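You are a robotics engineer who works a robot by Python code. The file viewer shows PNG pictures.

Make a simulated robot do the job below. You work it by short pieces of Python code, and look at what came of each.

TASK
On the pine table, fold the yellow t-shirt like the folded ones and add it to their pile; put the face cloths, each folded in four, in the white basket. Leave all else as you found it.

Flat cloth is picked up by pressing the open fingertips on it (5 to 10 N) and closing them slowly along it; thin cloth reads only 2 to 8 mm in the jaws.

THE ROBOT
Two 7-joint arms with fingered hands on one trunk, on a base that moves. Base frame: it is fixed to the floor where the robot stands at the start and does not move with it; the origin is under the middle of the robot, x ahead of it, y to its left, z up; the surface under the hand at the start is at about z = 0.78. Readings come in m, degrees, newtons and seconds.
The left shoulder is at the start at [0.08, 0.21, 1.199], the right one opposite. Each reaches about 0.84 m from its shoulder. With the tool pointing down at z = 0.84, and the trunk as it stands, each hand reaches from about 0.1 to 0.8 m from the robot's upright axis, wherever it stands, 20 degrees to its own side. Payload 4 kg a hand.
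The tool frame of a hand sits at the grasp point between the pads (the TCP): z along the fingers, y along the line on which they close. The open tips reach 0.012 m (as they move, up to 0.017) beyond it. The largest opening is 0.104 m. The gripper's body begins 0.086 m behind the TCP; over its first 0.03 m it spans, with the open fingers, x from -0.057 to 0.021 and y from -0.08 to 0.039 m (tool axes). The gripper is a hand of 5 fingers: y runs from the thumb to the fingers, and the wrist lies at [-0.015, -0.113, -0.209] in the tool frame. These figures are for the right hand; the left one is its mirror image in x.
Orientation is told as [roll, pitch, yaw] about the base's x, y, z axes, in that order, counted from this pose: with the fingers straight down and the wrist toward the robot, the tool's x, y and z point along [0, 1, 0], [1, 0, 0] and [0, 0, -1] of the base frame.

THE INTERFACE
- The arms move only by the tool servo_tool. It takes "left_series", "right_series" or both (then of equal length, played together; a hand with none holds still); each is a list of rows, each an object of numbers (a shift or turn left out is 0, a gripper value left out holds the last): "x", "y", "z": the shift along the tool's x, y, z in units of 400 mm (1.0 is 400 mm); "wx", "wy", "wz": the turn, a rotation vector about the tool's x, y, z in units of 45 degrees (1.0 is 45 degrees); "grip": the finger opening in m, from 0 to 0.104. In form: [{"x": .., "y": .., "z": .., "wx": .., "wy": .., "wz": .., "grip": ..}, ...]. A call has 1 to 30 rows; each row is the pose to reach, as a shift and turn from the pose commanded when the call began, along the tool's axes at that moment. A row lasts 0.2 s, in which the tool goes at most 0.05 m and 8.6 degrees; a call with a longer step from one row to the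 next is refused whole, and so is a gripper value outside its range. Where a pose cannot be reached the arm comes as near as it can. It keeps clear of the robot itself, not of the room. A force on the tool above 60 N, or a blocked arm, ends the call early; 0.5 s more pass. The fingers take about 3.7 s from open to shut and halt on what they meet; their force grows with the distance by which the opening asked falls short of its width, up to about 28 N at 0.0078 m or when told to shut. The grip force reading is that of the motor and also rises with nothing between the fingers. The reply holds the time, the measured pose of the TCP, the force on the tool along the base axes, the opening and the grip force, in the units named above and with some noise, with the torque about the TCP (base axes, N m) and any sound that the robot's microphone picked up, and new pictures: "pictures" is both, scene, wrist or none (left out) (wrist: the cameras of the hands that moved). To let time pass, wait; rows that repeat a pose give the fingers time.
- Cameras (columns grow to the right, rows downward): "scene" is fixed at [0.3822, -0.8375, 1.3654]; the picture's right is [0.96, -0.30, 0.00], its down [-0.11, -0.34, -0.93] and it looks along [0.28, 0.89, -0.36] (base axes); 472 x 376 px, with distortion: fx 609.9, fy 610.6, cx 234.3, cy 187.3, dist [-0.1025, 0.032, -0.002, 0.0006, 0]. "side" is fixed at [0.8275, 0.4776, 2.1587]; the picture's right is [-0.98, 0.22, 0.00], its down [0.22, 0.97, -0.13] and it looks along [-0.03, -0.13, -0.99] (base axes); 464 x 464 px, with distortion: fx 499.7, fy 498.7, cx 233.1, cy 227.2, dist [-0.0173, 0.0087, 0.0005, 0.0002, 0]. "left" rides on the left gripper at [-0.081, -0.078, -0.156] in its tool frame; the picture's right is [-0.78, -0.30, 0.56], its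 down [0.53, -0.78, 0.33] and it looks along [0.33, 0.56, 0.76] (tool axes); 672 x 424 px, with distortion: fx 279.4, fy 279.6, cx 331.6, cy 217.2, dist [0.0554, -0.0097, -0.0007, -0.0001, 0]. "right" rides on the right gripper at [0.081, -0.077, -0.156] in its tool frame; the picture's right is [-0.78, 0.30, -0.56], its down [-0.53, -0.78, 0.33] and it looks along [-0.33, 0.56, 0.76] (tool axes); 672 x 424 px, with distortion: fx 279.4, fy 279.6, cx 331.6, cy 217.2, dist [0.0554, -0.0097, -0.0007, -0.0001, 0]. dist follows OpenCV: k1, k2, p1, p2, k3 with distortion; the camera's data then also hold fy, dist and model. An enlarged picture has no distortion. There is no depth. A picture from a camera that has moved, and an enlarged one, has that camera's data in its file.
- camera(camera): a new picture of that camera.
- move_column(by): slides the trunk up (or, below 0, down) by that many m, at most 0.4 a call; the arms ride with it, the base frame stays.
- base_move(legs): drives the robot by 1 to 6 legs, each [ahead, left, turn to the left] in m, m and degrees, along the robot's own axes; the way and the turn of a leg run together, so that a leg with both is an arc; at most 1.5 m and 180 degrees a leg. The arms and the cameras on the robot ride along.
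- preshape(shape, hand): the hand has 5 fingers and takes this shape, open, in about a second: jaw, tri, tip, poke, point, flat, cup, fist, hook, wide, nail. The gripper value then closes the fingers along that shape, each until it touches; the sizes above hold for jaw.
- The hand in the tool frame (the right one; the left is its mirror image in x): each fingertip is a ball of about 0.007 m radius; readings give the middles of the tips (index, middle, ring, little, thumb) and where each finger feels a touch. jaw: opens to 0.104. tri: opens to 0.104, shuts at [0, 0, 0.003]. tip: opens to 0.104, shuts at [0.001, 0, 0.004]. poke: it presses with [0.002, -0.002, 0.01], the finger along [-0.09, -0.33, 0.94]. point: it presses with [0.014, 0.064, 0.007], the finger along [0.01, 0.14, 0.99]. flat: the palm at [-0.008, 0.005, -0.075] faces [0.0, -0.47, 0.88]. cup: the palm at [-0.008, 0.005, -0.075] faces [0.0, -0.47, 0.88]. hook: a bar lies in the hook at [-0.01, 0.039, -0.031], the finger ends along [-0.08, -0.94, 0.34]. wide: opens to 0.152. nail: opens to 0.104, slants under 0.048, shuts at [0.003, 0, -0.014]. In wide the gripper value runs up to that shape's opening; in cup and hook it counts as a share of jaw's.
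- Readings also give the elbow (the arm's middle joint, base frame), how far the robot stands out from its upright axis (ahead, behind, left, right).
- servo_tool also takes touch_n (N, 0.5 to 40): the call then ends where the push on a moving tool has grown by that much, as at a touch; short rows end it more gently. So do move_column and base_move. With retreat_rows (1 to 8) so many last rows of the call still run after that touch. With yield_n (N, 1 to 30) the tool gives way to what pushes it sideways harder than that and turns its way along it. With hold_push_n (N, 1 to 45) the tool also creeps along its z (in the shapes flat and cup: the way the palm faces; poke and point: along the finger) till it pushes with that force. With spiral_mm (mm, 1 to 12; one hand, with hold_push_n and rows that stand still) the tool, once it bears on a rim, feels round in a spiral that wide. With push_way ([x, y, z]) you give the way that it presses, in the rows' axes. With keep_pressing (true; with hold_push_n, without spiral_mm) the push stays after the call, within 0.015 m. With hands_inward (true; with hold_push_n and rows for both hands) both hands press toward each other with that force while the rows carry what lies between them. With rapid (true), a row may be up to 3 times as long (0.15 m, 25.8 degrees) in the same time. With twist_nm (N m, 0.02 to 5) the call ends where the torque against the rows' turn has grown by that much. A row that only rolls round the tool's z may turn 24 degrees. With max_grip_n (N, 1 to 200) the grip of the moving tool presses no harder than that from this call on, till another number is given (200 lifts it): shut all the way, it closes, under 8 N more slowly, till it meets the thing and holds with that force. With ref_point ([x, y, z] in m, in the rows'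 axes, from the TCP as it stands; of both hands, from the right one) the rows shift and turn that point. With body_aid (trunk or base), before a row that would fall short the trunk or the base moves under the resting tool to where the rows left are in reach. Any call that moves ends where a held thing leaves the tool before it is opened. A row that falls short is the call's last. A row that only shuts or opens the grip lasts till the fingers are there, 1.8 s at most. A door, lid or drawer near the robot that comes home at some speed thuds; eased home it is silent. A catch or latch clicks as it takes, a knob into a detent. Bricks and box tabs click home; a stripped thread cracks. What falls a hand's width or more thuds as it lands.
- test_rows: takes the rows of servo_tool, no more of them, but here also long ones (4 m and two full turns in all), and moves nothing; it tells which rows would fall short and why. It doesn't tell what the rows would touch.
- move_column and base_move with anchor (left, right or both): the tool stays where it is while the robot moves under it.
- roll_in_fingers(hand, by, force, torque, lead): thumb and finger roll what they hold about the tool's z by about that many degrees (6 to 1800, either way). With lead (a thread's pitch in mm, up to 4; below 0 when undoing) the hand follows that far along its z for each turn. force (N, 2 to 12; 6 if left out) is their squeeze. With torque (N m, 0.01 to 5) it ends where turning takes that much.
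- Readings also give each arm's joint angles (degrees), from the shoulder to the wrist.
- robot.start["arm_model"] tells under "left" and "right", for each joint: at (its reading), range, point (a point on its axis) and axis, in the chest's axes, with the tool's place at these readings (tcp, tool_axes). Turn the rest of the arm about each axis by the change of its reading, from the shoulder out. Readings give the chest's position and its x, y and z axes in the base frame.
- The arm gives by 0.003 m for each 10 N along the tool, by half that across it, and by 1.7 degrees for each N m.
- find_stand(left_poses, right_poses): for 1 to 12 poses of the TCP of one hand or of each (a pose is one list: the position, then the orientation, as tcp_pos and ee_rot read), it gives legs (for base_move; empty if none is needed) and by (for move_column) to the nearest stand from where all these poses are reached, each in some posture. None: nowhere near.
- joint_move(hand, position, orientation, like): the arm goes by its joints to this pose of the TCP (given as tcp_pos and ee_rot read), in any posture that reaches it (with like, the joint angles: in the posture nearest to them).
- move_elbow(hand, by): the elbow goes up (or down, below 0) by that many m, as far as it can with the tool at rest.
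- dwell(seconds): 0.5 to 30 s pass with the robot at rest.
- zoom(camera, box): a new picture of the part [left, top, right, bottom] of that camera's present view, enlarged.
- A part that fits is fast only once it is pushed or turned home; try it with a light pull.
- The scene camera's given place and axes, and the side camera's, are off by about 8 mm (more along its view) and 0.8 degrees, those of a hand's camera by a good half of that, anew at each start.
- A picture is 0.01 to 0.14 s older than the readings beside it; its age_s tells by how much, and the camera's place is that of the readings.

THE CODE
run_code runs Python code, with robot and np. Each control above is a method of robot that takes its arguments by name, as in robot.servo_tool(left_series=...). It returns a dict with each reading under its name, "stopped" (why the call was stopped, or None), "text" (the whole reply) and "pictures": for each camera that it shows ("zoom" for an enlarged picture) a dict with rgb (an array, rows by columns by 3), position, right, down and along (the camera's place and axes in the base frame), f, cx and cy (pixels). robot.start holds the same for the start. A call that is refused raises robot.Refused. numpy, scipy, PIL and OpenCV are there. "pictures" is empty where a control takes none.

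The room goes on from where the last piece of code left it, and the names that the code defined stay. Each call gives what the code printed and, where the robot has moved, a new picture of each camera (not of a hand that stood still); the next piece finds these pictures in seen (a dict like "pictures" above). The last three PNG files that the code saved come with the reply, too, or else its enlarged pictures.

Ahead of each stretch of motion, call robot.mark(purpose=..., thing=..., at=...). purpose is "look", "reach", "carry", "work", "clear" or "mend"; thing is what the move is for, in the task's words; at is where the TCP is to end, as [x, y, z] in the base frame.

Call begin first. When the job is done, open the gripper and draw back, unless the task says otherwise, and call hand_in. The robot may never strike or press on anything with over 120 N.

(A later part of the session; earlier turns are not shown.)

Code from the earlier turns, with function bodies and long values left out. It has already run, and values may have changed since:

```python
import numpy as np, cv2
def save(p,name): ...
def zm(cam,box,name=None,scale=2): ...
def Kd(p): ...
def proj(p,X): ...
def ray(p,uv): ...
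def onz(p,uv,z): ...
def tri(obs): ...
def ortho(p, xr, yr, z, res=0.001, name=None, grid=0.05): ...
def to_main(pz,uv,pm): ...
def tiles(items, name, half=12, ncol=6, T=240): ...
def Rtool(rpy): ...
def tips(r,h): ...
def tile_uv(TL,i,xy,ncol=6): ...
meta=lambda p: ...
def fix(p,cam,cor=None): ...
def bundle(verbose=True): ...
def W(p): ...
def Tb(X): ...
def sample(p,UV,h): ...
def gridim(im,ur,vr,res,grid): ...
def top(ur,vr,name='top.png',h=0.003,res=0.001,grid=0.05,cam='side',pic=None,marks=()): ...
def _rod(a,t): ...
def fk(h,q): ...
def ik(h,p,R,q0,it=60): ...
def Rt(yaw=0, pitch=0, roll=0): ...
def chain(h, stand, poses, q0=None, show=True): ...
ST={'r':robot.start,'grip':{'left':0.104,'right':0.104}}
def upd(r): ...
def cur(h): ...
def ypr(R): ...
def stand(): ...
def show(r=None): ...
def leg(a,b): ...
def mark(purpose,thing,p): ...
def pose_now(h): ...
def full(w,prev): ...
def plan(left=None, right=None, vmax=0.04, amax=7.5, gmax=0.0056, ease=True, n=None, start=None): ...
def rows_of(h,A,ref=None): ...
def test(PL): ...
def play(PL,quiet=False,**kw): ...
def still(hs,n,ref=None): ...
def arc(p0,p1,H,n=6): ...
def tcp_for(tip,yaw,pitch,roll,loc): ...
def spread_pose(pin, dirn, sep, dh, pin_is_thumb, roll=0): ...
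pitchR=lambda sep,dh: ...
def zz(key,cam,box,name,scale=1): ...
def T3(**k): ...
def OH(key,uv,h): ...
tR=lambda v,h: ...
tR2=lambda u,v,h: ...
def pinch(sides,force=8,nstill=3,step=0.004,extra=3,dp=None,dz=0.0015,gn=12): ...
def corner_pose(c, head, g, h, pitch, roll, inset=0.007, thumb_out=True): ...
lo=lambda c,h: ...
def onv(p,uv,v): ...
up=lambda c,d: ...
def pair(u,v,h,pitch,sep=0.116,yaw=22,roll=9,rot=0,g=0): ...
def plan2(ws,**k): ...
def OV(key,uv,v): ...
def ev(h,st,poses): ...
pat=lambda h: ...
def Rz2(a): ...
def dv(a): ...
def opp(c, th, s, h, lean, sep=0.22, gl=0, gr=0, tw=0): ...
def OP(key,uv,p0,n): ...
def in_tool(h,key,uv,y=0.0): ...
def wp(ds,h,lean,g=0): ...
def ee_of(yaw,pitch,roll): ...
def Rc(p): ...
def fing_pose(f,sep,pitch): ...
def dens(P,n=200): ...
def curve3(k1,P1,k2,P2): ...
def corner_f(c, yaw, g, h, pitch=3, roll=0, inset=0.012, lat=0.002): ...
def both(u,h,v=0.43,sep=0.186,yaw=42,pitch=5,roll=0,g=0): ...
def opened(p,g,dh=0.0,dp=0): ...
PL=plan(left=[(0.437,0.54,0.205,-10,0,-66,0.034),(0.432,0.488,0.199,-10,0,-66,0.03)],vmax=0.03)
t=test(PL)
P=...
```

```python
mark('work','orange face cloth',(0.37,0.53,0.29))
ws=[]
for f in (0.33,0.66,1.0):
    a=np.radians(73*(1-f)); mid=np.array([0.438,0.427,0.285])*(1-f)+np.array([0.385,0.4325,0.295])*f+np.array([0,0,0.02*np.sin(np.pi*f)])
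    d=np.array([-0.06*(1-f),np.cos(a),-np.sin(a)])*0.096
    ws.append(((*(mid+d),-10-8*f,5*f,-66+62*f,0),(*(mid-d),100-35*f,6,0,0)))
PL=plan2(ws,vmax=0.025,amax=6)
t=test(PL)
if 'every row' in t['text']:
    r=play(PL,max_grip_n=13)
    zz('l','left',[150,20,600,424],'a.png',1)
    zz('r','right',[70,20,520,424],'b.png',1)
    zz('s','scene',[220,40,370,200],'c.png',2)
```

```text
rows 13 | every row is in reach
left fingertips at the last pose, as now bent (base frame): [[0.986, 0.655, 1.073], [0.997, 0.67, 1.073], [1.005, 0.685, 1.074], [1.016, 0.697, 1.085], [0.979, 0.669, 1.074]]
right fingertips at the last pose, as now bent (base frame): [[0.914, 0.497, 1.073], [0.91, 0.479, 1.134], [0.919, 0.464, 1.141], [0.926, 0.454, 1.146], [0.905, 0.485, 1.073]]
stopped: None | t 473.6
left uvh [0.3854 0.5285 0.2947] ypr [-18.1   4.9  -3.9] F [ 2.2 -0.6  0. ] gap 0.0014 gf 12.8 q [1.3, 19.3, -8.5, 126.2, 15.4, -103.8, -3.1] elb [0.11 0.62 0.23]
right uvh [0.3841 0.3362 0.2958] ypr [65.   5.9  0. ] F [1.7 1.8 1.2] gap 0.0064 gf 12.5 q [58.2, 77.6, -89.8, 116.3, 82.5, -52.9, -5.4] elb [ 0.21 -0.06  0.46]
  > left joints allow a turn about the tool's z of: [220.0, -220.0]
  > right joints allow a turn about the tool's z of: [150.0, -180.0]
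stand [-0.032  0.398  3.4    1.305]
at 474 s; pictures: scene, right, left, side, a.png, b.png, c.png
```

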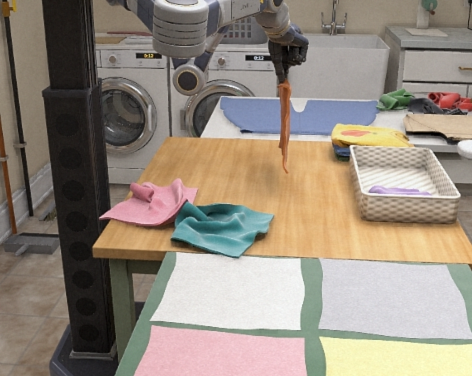

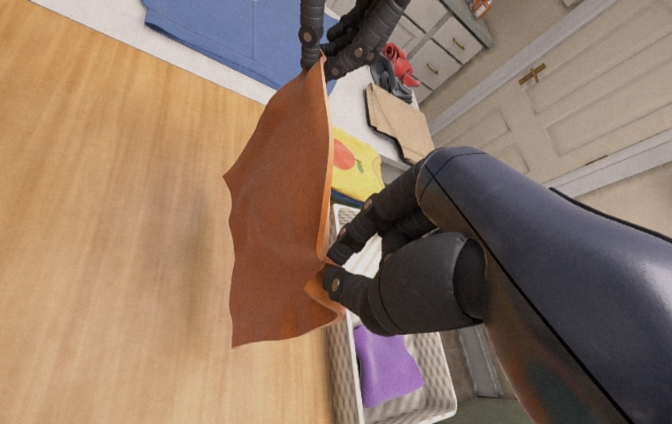

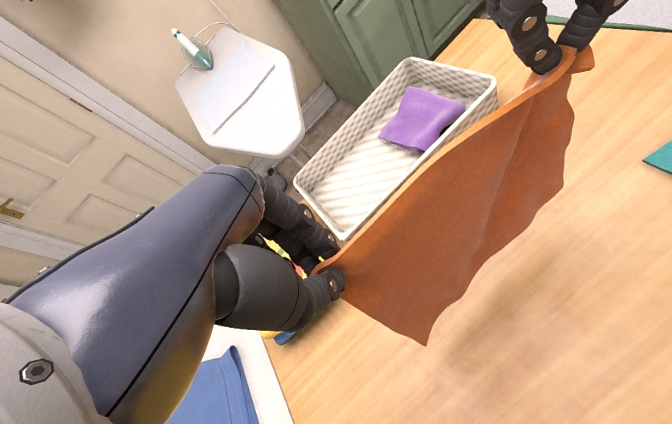

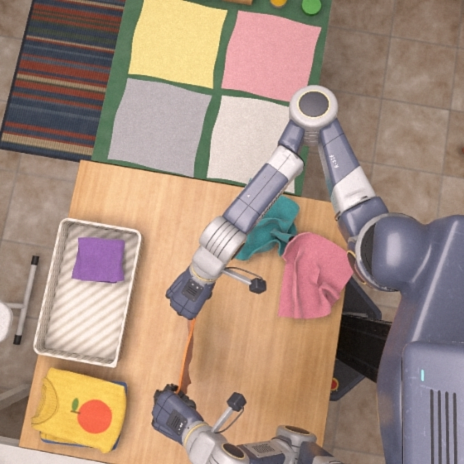

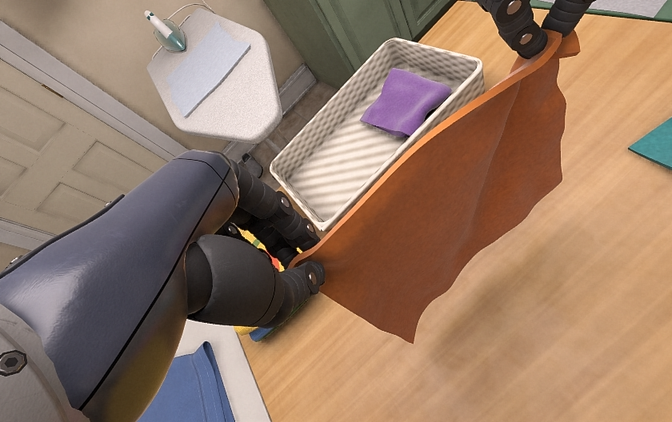

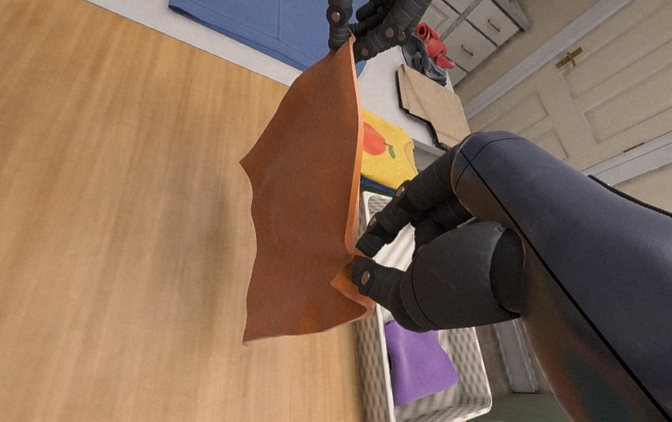

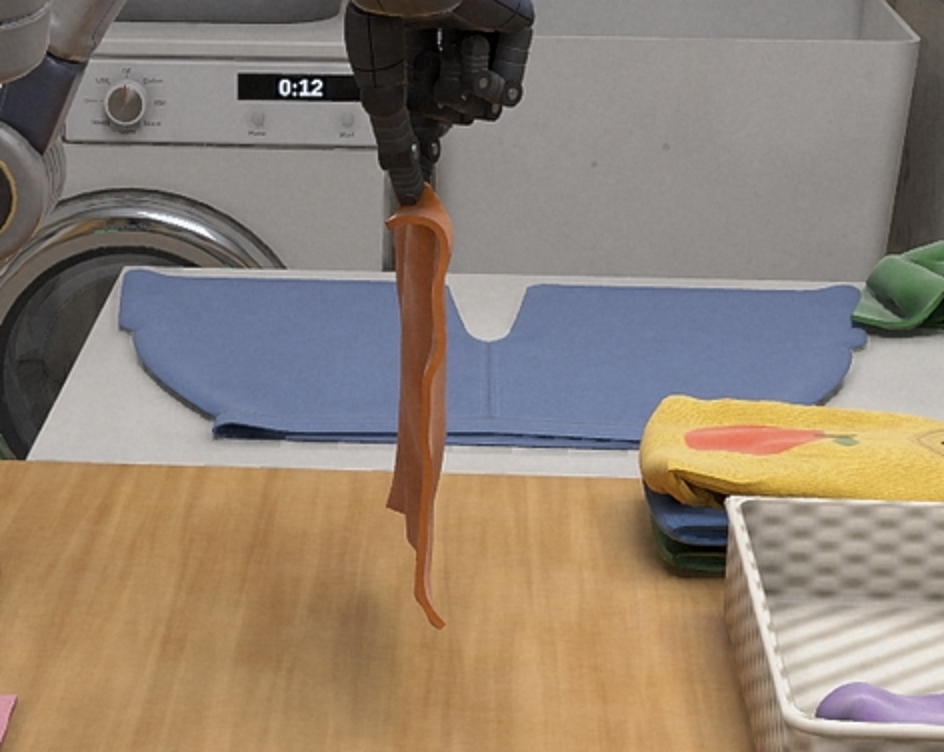

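```python
bl=T3(l=(413,343),r=(240,163),s=(387,506))
br=T3(l=(563,177),r=(244,346),s=(440,628))
H=0.295-(bl[2]+br[2])/2; print('hang',H)
def bo(u,h,v=0.4325,sep=0.193,pL=5,pR=6,rL=-2,du=0): return ((u+du,v+sep/2,h,-18,pL,rL,0),(u,v-sep/2,h,65,pR,0,0))
PL=plan2([bo(0.352,H+0.022),bo(0.375,H-0.009),bo(0.44,H-0.045),bo(0.505,H-0.088)],vmax=0.022)
t=test(PL)
if 'every row' in t['text'] and 0.2<H<0.25:
    mark('work','orange face cloth',(0.505,0.529,H-0.088))
    r=play(PL,max_grip_n=13)
    top((0.28,0.60),(0.25,0.61),'a.png',res=0.0005,grid=0.02,cam='side')
    zz('l','left',[260,180,420,340],'b.png',1)
    zz('s','scene',[250,100,370,210],'c.png',2)
```

```text
[0.3691 0.5452 0.056 ] [np.float64(0.0012), np.float64(0.0028), np.float64(0.0017)]
[0.3903 0.3011 0.0685] [np.float64(0.0097), np.float64(0.0104), np.float64(0.0143)]
hang 0.2327243221410904
rows 14 | every row is in reach
left fingertips at the last pose, as now bent (base frame): [[1.098, 0.611, 0.922], [1.107, 0.625, 0.923], [1.115, 0.641, 0.925], [1.126, 0.652, 0.937], [1.091, 0.625, 0.923]]
right fingertips at the last pose, as now bent (base frame): [[1.026, 0.451, 0.922], [1.021, 0.432, 0.983], [1.031, 0.417, 0.99], [1.037, 0.407, 0.995], [1.017, 0.438, 0.922]]
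stopped: None | t 480.3
left uvh [0.5046 0.529  0.1447] ypr [-18.2   5.   -2.1] F [ 0.7 -1.   1.4] gap 0.0014 gf 12.9 q [1.1, 17.6, -9.1, 90.4, 14.1, -67.0, -13.0] elb [0.11 0.62 0.23]
right uvh [0.505  0.3356 0.1445] ypr [65.   5.9  0.1] F [1.8 0.5 2.3] gap 0.0064 gf 13.3 q [44.1, 63.0, -96.2, 78.0, 89.1, -41.4, -37.1] elb [ 0.25 -0.    0.39]
  > left joints allow a turn about the tool's z of: [160.0, -180.0]
  > right joints allow a turn about the tool's z of: [10.0, -130.0]
stand [-0.032  0.398  3.4    1.305]
at 481 s; pictures: scene, right, left, side, a.png, b.png, c.png
```

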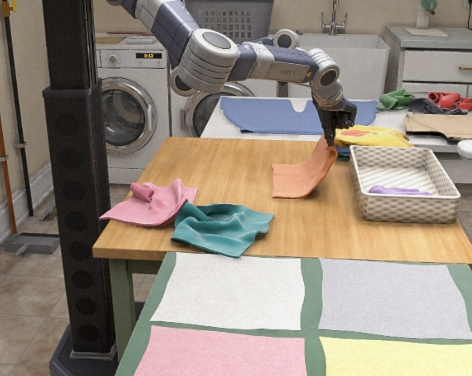

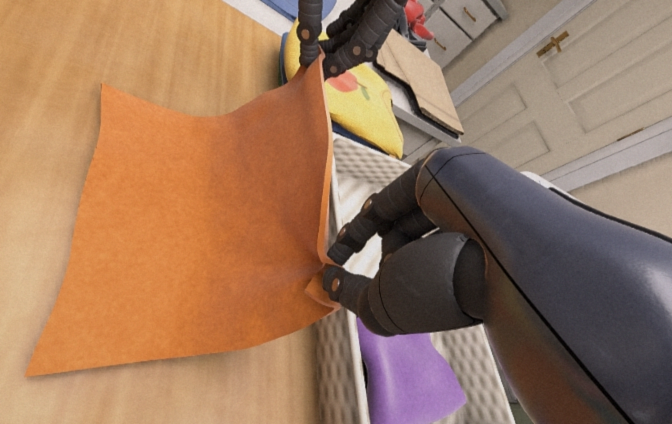

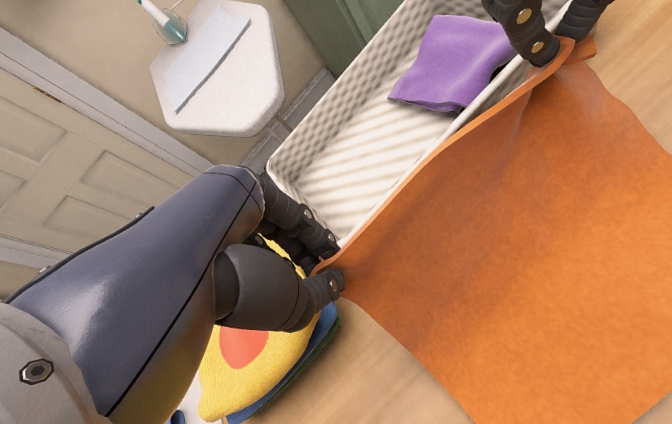

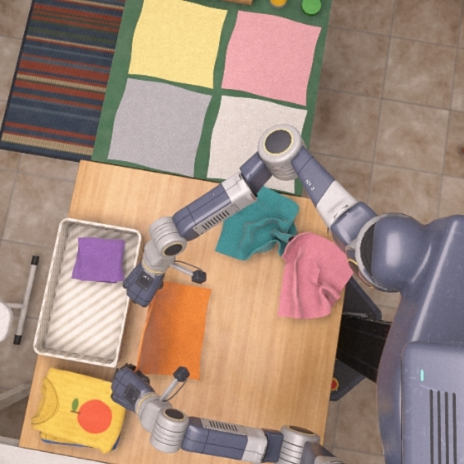

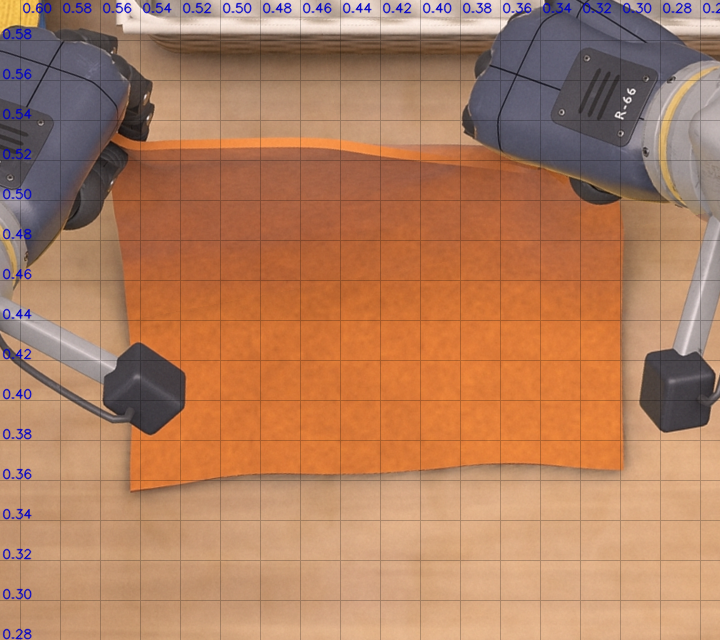

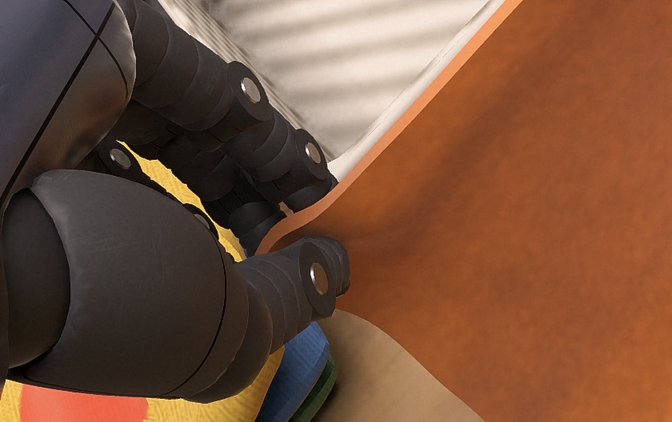

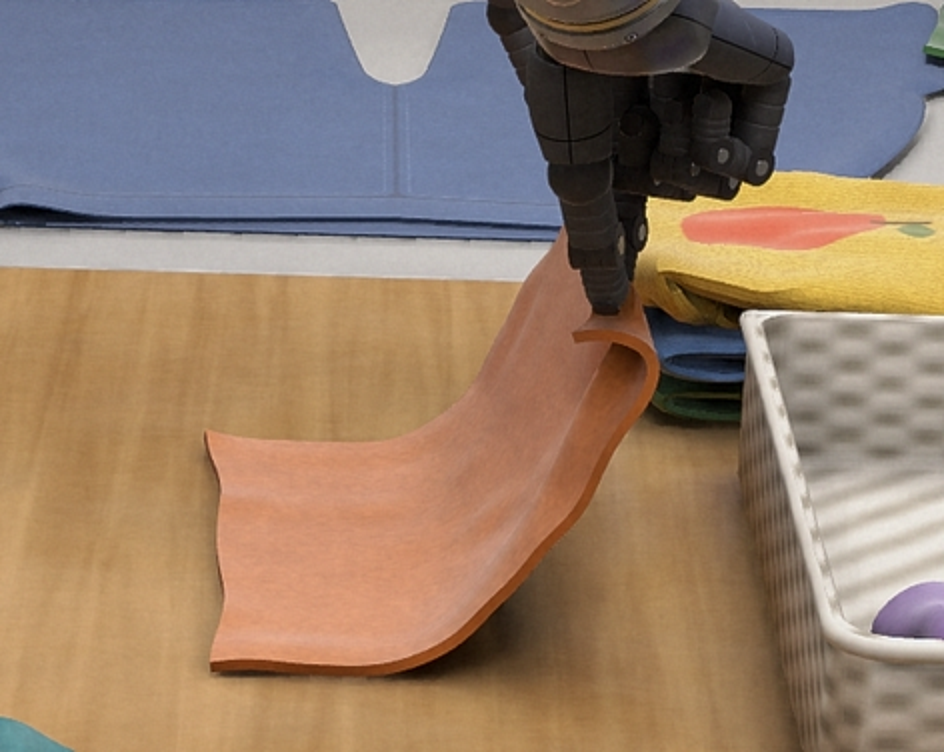

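```python
print(pose_now('left').round(3),pose_now('right').round(3))
mark('work','orange face cloth',(0.374,0.528,0.023))
PL=plan2([((0.462,0.529,0.13,-18,12,0,0),(0.465,0.336,0.13,65,6,-3,0)),
          ((0.41,0.529,0.088,-18,22,3,0),(0.416,0.336,0.088,65,7,-6,0)),
          ((0.379,0.529,0.045,-18,28,4,0),(0.386,0.336,0.046,65,8,-9,0)),
          ((0.373,0.529,0.0235,-18,30,4,0),(0.381,0.336,0.026,65,8,-10,0))],vmax=0.022)
t=test(PL)
if 'every row' in t['text']:
    r=play(PL,max_grip_n=13)
    top((0.32,0.53),(0.27,0.57),'a.png',res=0.0003,grid=0.02,cam='side',h=0.012)
    zz('r','right',[130,20,450,400],'b.png',1)
    zz('s','scene',[250,120,360,210],'c.png',2)
```

```text
[  0.505   0.529   0.145 -18.2     5.     -2.1     0.   ] [ 0.505  0.336  0.144 65.     5.9    0.1    0.   ]
rows 11 | every row is in reach
left fingertips at the last pose, as now bent (base frame): [[0.978, 0.661, 0.804], [0.986, 0.676, 0.806], [0.993, 0.692, 0.807], [0.998, 0.706, 0.82], [0.971, 0.674, 0.8]]
right fingertips at the last pose, as now bent (base frame): [[0.911, 0.499, 0.803], [0.898, 0.486, 0.864], [0.906, 0.472, 0.874], [0.911, 0.462, 0.881], [0.903, 0.486, 0.803]]
stopped: None | t 483.3
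left uvh [0.3734 0.53   0.0239] ypr [-17.8  29.9   4. ] F [ 2.9 -1.5  2.2] gap 0.0013 gf 12.9 q [-31.4, -23.7, 11.0, 88.4, 44.2, 2.5, -42.5] elb [-0.09  0.67  0.26]
right uvh [0.3809 0.3366 0.0254] ypr [ 65.1   8.1 -10. ] F [3.3 2.4 0.9] gap 0.0062 gf 13.4 q [68.6, 43.6, -124.0, 90.7, 43.3, -21.9, -20.6] elb [ 0.13 -0.01  0.31]
  > left joints allow a turn about the tool's z of: [50.0, -30.0]
  > right joints allow a turn about the tool's z of: [30.0, -10.0]
stand [-0.032  0.398  3.4    1.304]
at 484 s; pictures: scene, right, left, side, a.png, b.png, c.png
```

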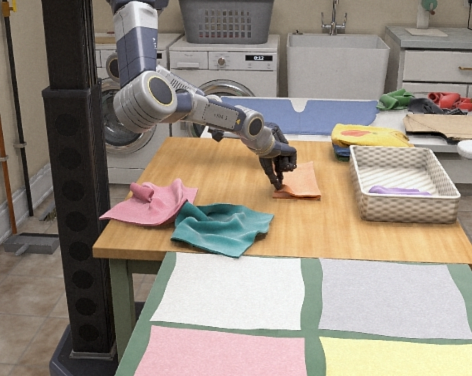

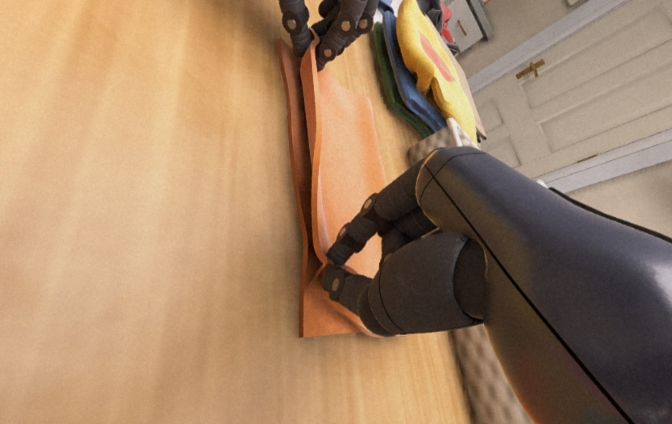

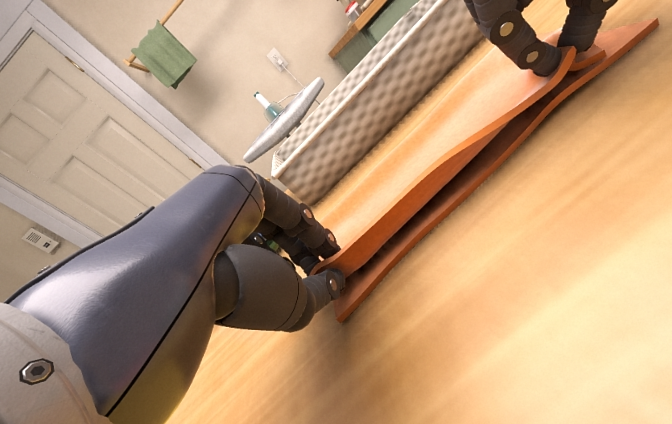

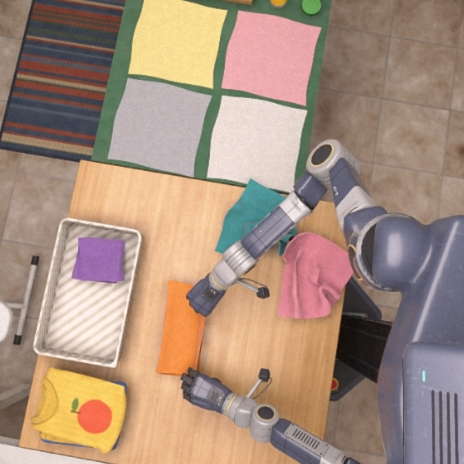

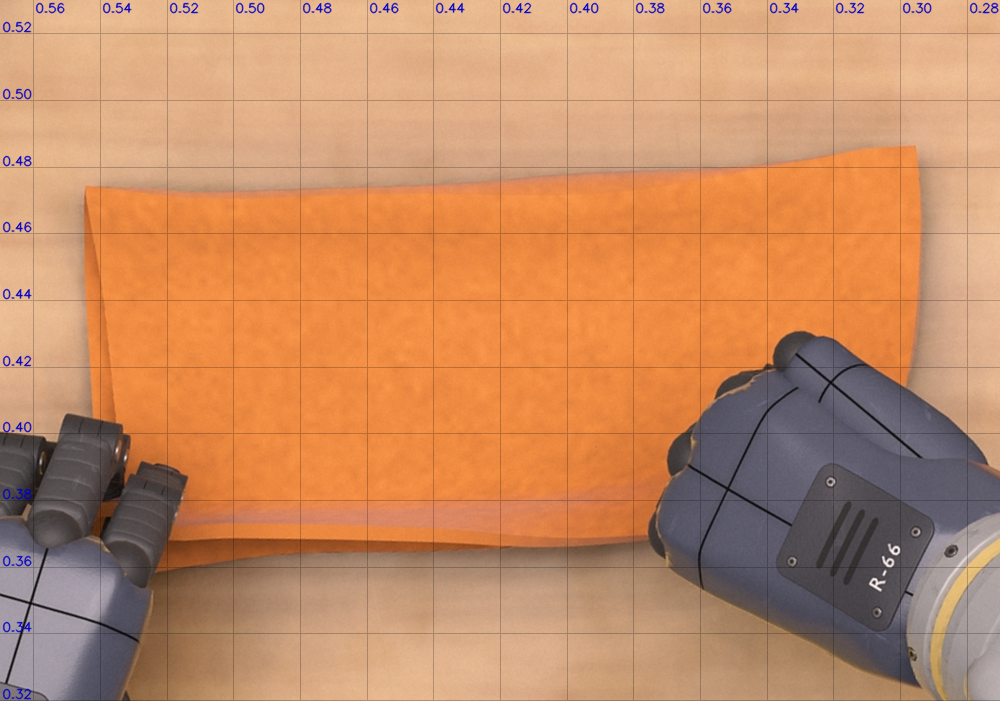

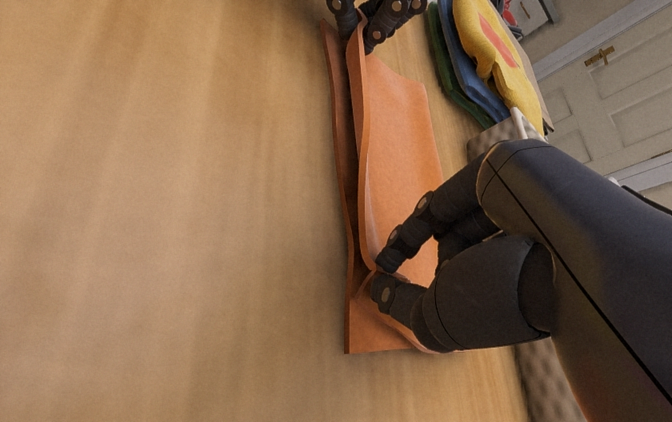

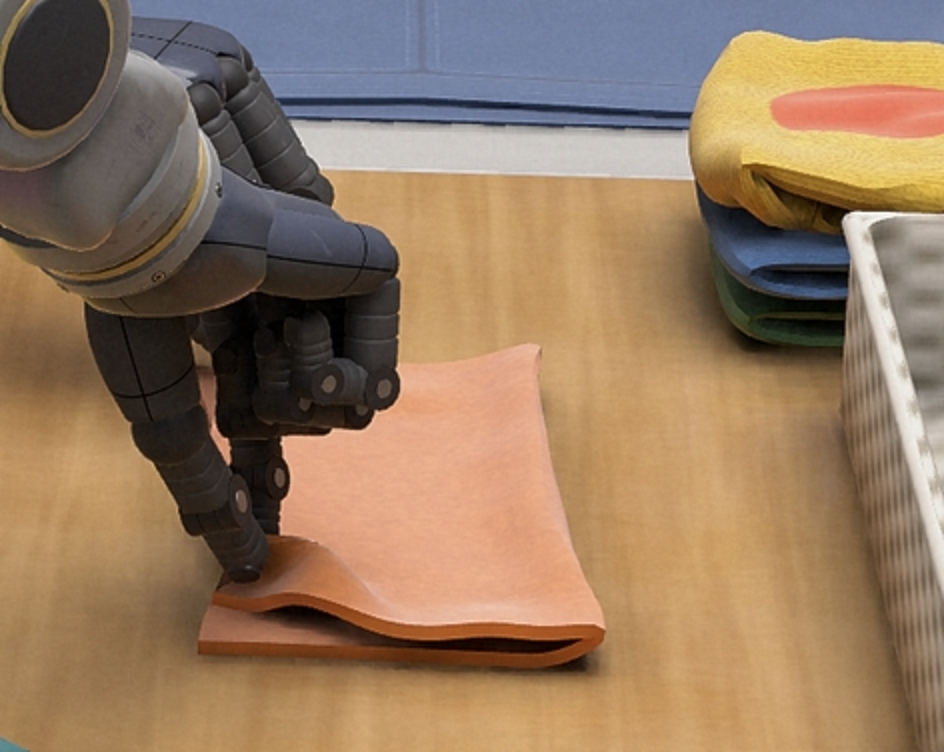

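```python
L1=pose_now('left'); R1=pose_now('right')
def opL(p,g,back,dh):
    q=p.copy(); q[:2]-=dv(p[3])*back; q[2]+=dh; q[6]=g; return q
AL=np.array([opL(L1,0.005,0.001,0.001),opL(L1,0.01,0.003,0.002),opL(L1,0.015,0.006,0.004),opL(L1,0.02,0.011,0.007),opL(L1,0.025,0.017,0.011),opL(L1,0.03,0.024,0.019)])
AR=np.array([opened(R1,0.008),opened(R1,0.014,0.0,-1),opened(R1,0.02,0.001,-2),opened(R1,0.026,0.003,-3),opened(R1,0.031,0.006,-4),opened(R1,0.036,0.014,-4)])
mark('clear','orange face cloth',(0.37,0.66,0.13))
B=plan2([((0.345,0.57,0.085,-32,20,0,0.033),(0.39,0.345,0.075,70,4,-5,0.045)),((0.37,0.66,0.13,-55,5,-8,0.034),(0.415,0.42,0.085,88,3,2,0.062))],start={'left':AL[-1],'right':AR[-1]})
PL={'left':np.vstack([AL,B['left']]),'right':np.vstack([AR,B['right']])}
t=test(PL)
if 'every row' in t['text']:
    r=play(PL)
    top((0.32,0.53),(0.27,0.57),'a.png',res=0.0003,grid=0.02,cam='side',h=0.009)
    top((0.32,0.53),(0.27,0.57),'b.png',res=0.0003,grid=0.02,cam='left',h=0.009)
    zz('s','scene',[250,120,360,210],'c.png',2)
```

```text
rows 15 | every row is in reach
left fingertips at the last pose, as now bent (base frame): [[1.015, 0.782, 0.907], [1.031, 0.788, 0.907], [1.047, 0.796, 0.907], [1.063, 0.798, 0.917], [1.018, 0.797, 0.908]]
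right fingertips at the last pose, as now bent (base frame): [[0.971, 0.564, 0.863], [0.978, 0.546, 0.924], [0.993, 0.537, 0.93], [1.003, 0.53, 0.934], [0.968, 0.548, 0.863]]
stopped: None | t 488.0
left uvh [0.3697 0.6585 0.13  ] ypr [-55.2   5.2  -7.5] F [-0.2  1.4 -0.2] gap 0.0339 gf 0.0 q [-97.0, -46.3, 88.7, 89.8, 85.0, -68.9, -56.3] elb [0.03 0.83 0.32]
right uvh [0.4157 0.4205 0.0845] ypr [87.8  2.6  1.9] F [ 3.  -0.3  1.5] gap 0.0621 gf 0.1 q [31.6, 57.5, -100.3, 74.5, 92.8, -44.4, -51.4] elb [0.27 0.05 0.37]
  > left joints allow a turn about the tool's z of: [20.0, -100.0]
  > right joints allow a turn about the tool's z of: [220.0, -120.0]
stand [-0.032  0.398  3.4    1.304]
at 488 s; pictures: scene, right, left, side, a.png, b.png, c.png
```

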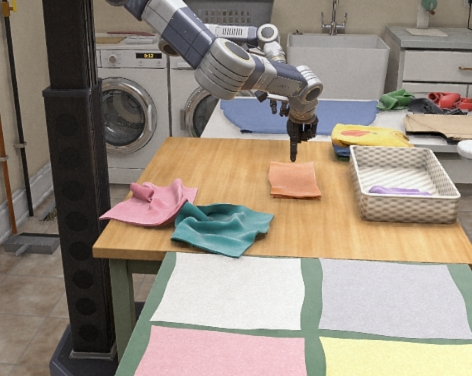

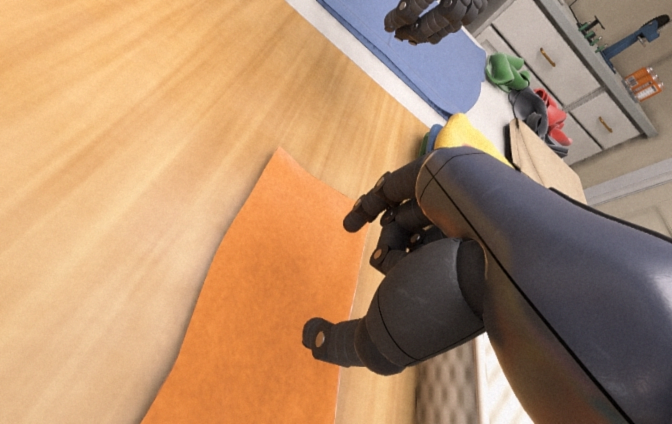

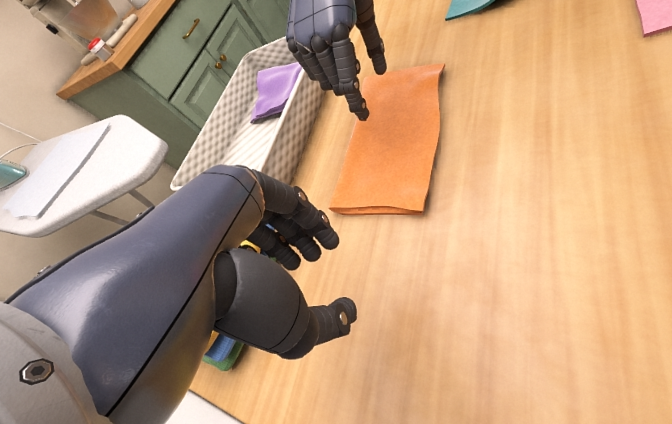

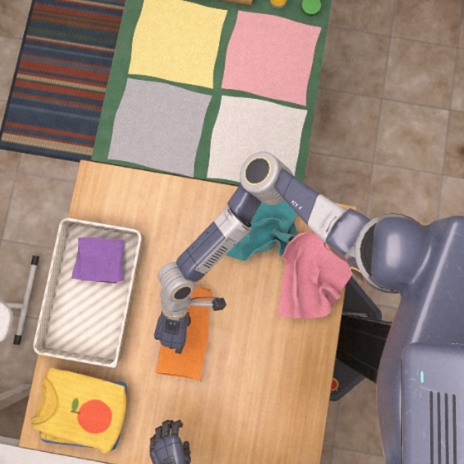

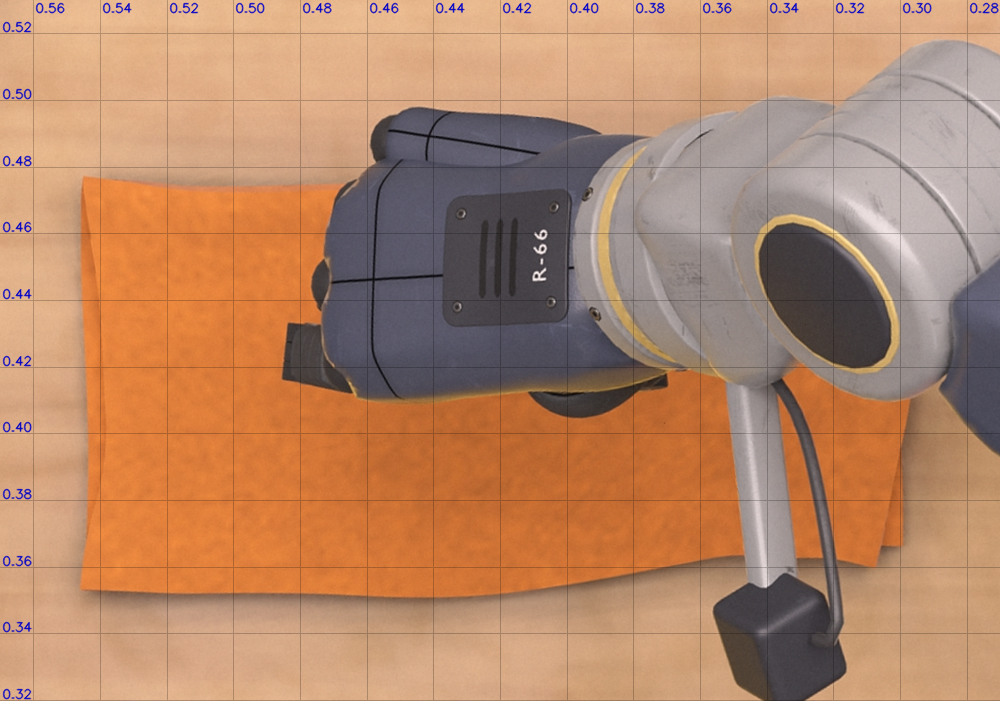

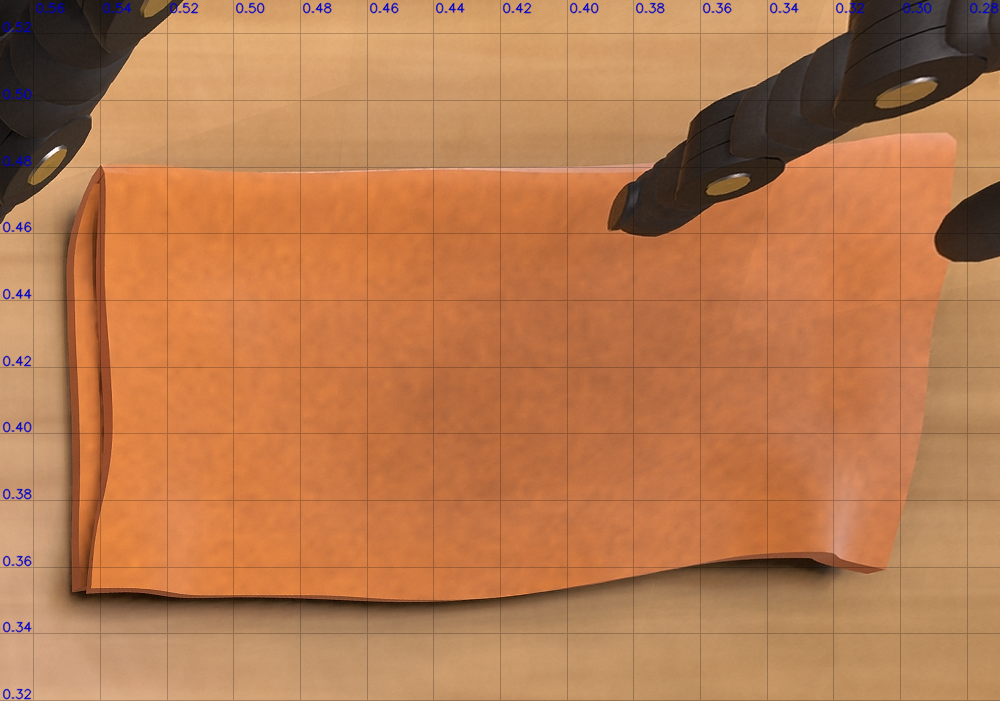

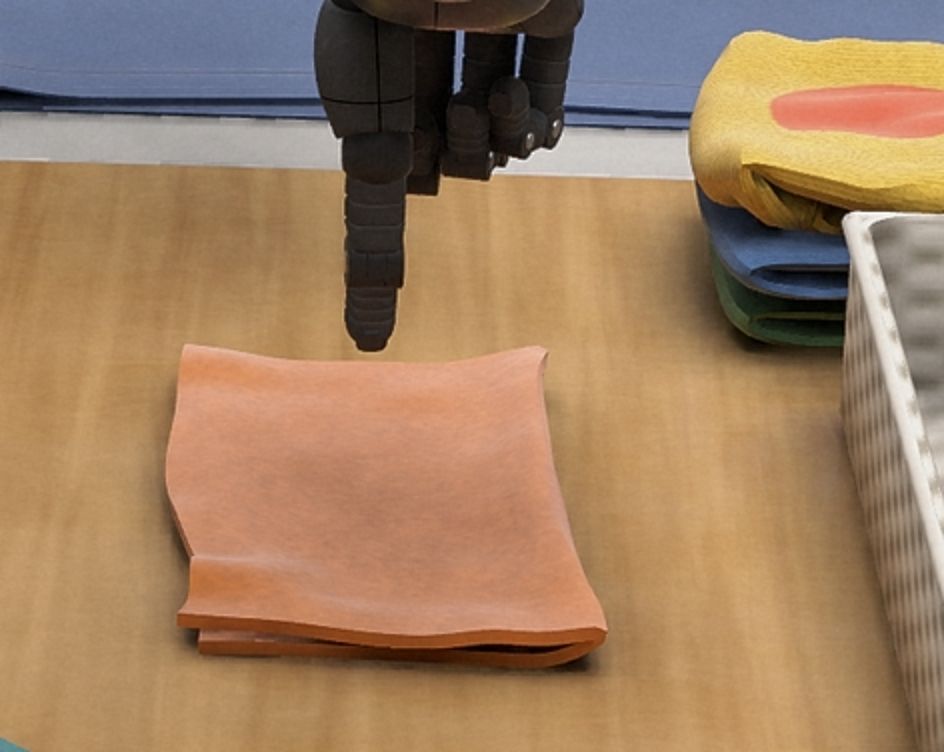

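```python
mark('reach','orange face cloth',(0.414,0.4285,0.02))
r=upd(robot.preshape(shape='jaw',hand='right')); ST['grip']['right']=0.104
PL=plan(right=[(0.414,0.428,0.042,92,3,2,0.062),(0.414,0.4285,0.024,92,3,2,0.058)],vmax=0.03)
t=test(PL)
if 'every row' in t['text']:
    r=play(PL,quiet=True); print(r['right_finger_gap'])
    r=pinch({'right':0},force=8,dp={'right':3},step=0.005)
    zz('l','left',[300,40,480,240],'a.png',1)
    zz('r','right',[190,140,450,380],'b.png',1)
    zz('s','scene',[250,120,360,210],'c.png',2)
```

```text
rows 11 | every row is in reach
right fingertips at the last pose, as now bent (base frame): [[0.987, 0.619, 0.805], [1.003, 0.613, 0.804], [1.018, 0.607, 0.806], [1.032, 0.595, 0.822], [0.952, 0.508, 0.799]]
0.0579
stopped: None | t 496.2
left uvh [0.37   0.6588 0.1299] ypr [-55.1   5.   -8. ] F [ 0.9 -1.5  1.1] gap 0.0339 gf 0.1 q [-97.7, -46.4, 89.0, 89.1, 85.3, -69.1, -56.2] elb [0.03 0.83 0.32]
right uvh [0.4133 0.4295 0.0168] ypr [92.1  6.1  2.1] F [ 1.2 -1.7  8.2] gap 0.0166 gf 12.5 q [26.3, 47.4, -94.7, 58.5, 100.3, -45.2, -74.2] elb [0.25 0.09 0.32]
  > left_mean force: [0.58, -0.23, 0.17]
  > right_mean force: [0.74, -2.13, 7.93]
  > right joints allow a turn about the tool's z of: [20.0, -70.0]
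stand [-0.032  0.398  3.4    1.305]
at 496 s; pictures: scene, right, side, a.png, b.png, c.png
```

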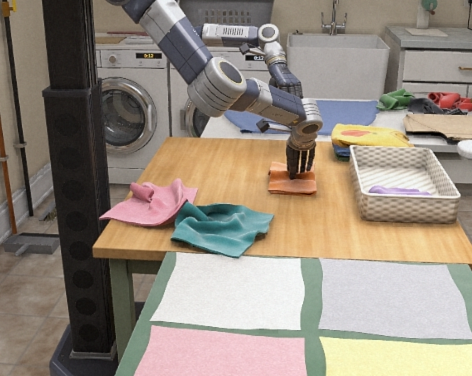

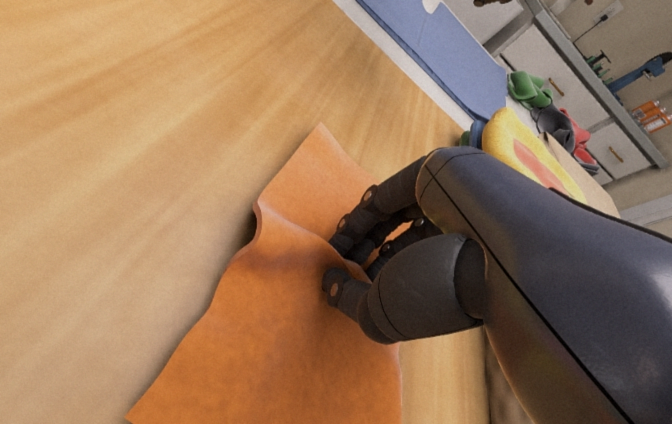

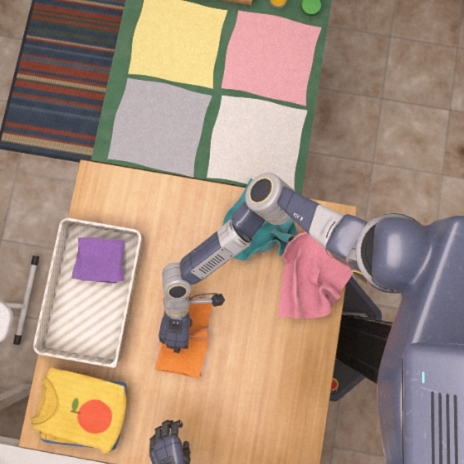

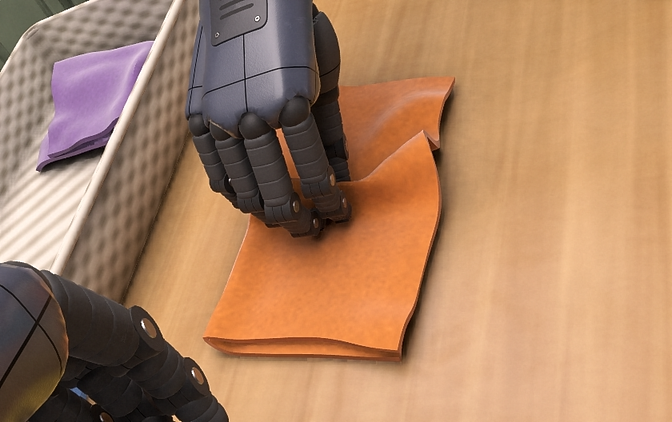

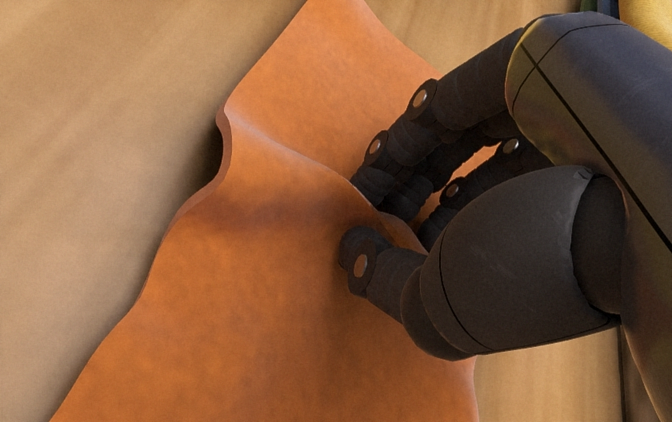

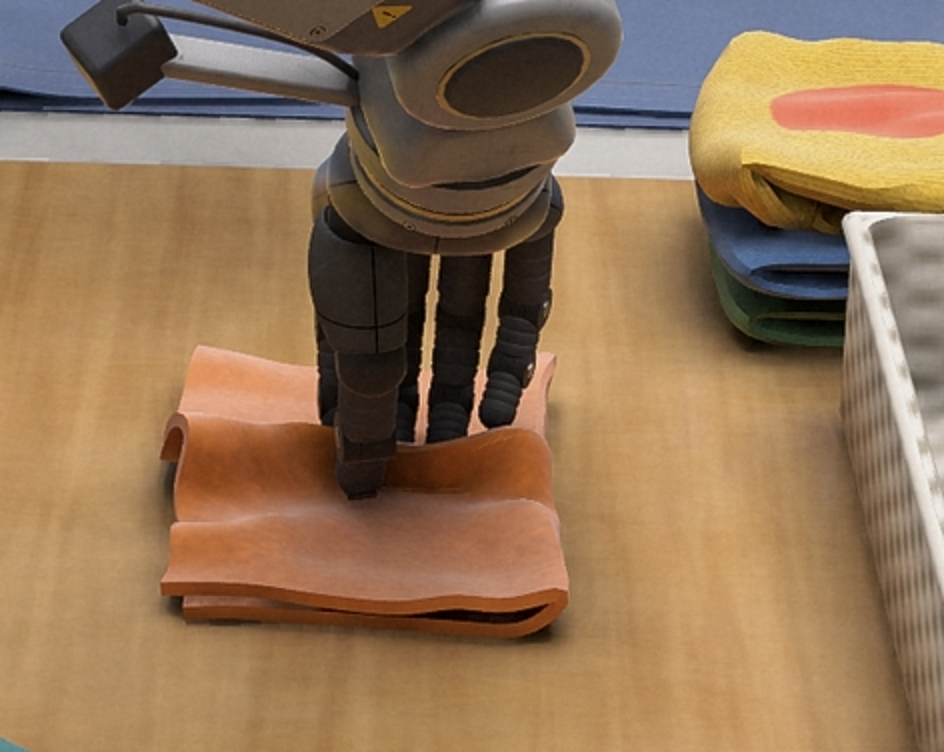

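```python
mark('carry','orange face cloth',(0.644,0.445,0.067))
PL=plan(right=[(0.416,0.429,0.10,90,4,1,0),(0.46,0.43,0.185,58,8,0,0),(0.55,0.44,0.22,20,16,0,0),(0.675,0.446,0.225,0,30,0,0)],vmax=0.03)
t=test(PL)
if 'every row' in t['text']:
    r=play(PL,max_grip_n=12)
    zz('l','left',[130,0,430,220],'a.png',1)
    zz('r','right',[170,140,450,410],'b.png',1)
    zz('s','scene',[330,60,460,200],'c.png',2)
```

```text
rows 19 | every row is in reach
right fingertips at the last pose, as now bent (base frame): [[1.234, 0.478, 1.007], [1.231, 0.462, 1.008], [1.219, 0.45, 1.008], [1.208, 0.437, 1.02], [1.215, 0.482, 0.998]]
stopped: None | t 500.5
left uvh [0.3701 0.659  0.1299] ypr [-55.1   5.   -8. ] F [1.7 0.5 1.2] gap 0.0339 gf 0.2 q [-97.5, -46.5, 88.9, 89.5, 85.3, -69.2, -56.0] elb [0.03 0.83 0.32]
right uvh [0.6753 0.445  0.223 ] ypr [ 0.1 30.1  0.1] F [ 0.7  0.6 -0.5] gap 0.0133 gf 12.2 q [2.8, 58.2, -73.7, 57.6, -10.6, -55.7, 79.8] elb [0.31 0.17 0.36]
  > right joints allow a turn about the tool's z of: [60.0, -50.0]
stand [-0.032  0.398  3.4    1.304]
at 501 s; pictures: scene, right, side, a.png, b.png, c.png
```

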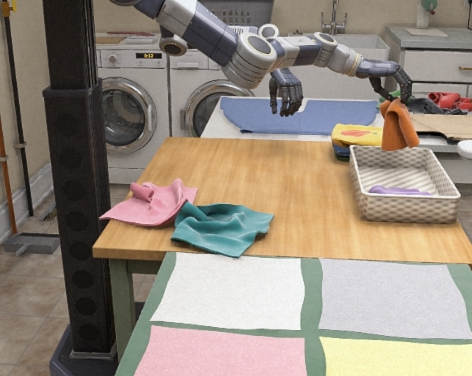

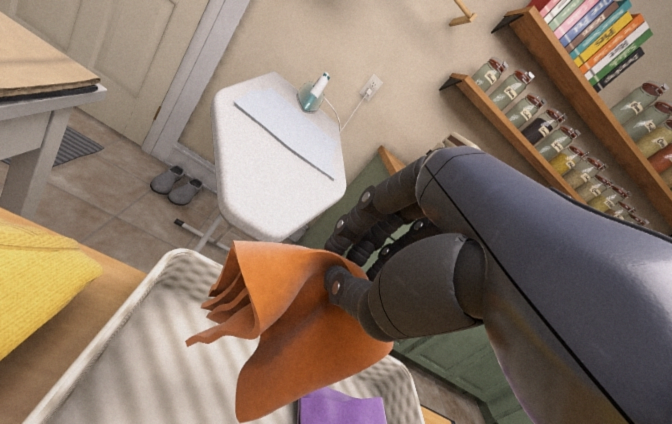

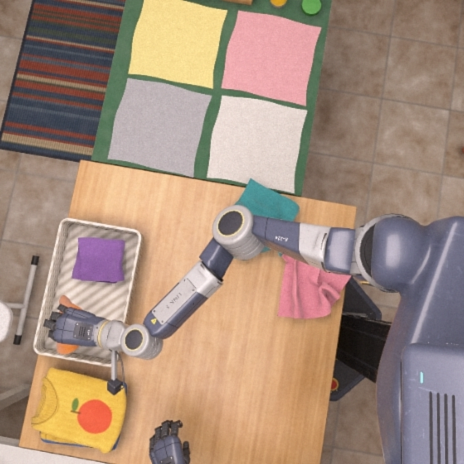

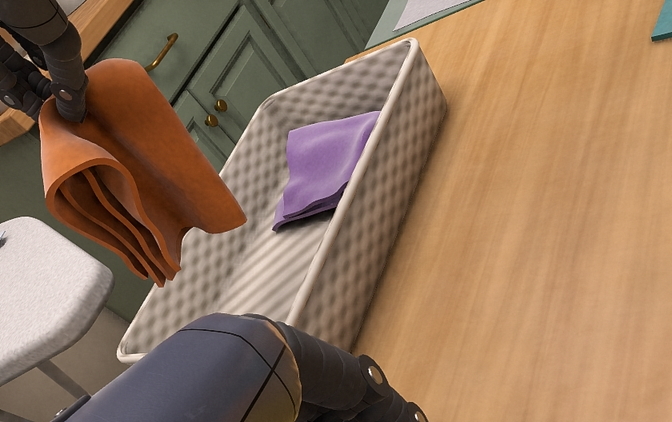

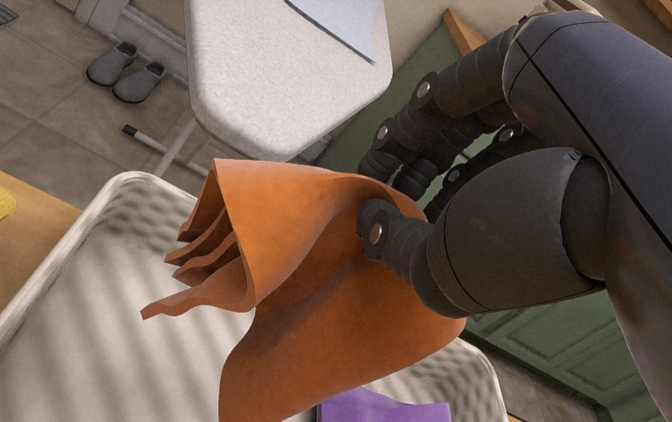

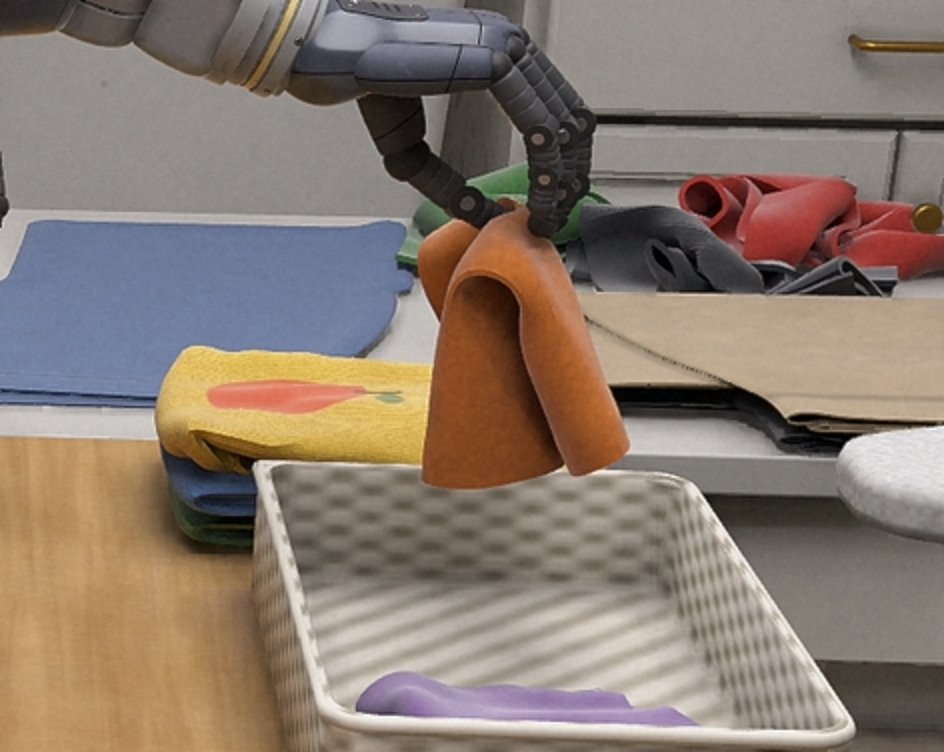

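```python
zz('r2','right',[150,200,400,424],'b.png',1)
zz('t','side',[35,280,125,370],'a.png',2)
zz('s2','scene',[365,85,435,160],'c.png',2)
T3(s=(424,481),l=(245,221))
T3(l=(160,286),r=(143,318))
T3(l=(178,268),r=(165,258))
```

```text
[0.6422 0.4276 0.0974] [np.float64(0.0006), np.float64(0.0006)]
[0.6727 0.4963 0.1123] [np.float64(0.0074), np.float64(0.0074)]
[0.6952 0.4837 0.1073] [np.float64(0.0121), np.float64(0.0121)]
at 502 s; pictures: b.png, a.png, c.png
```

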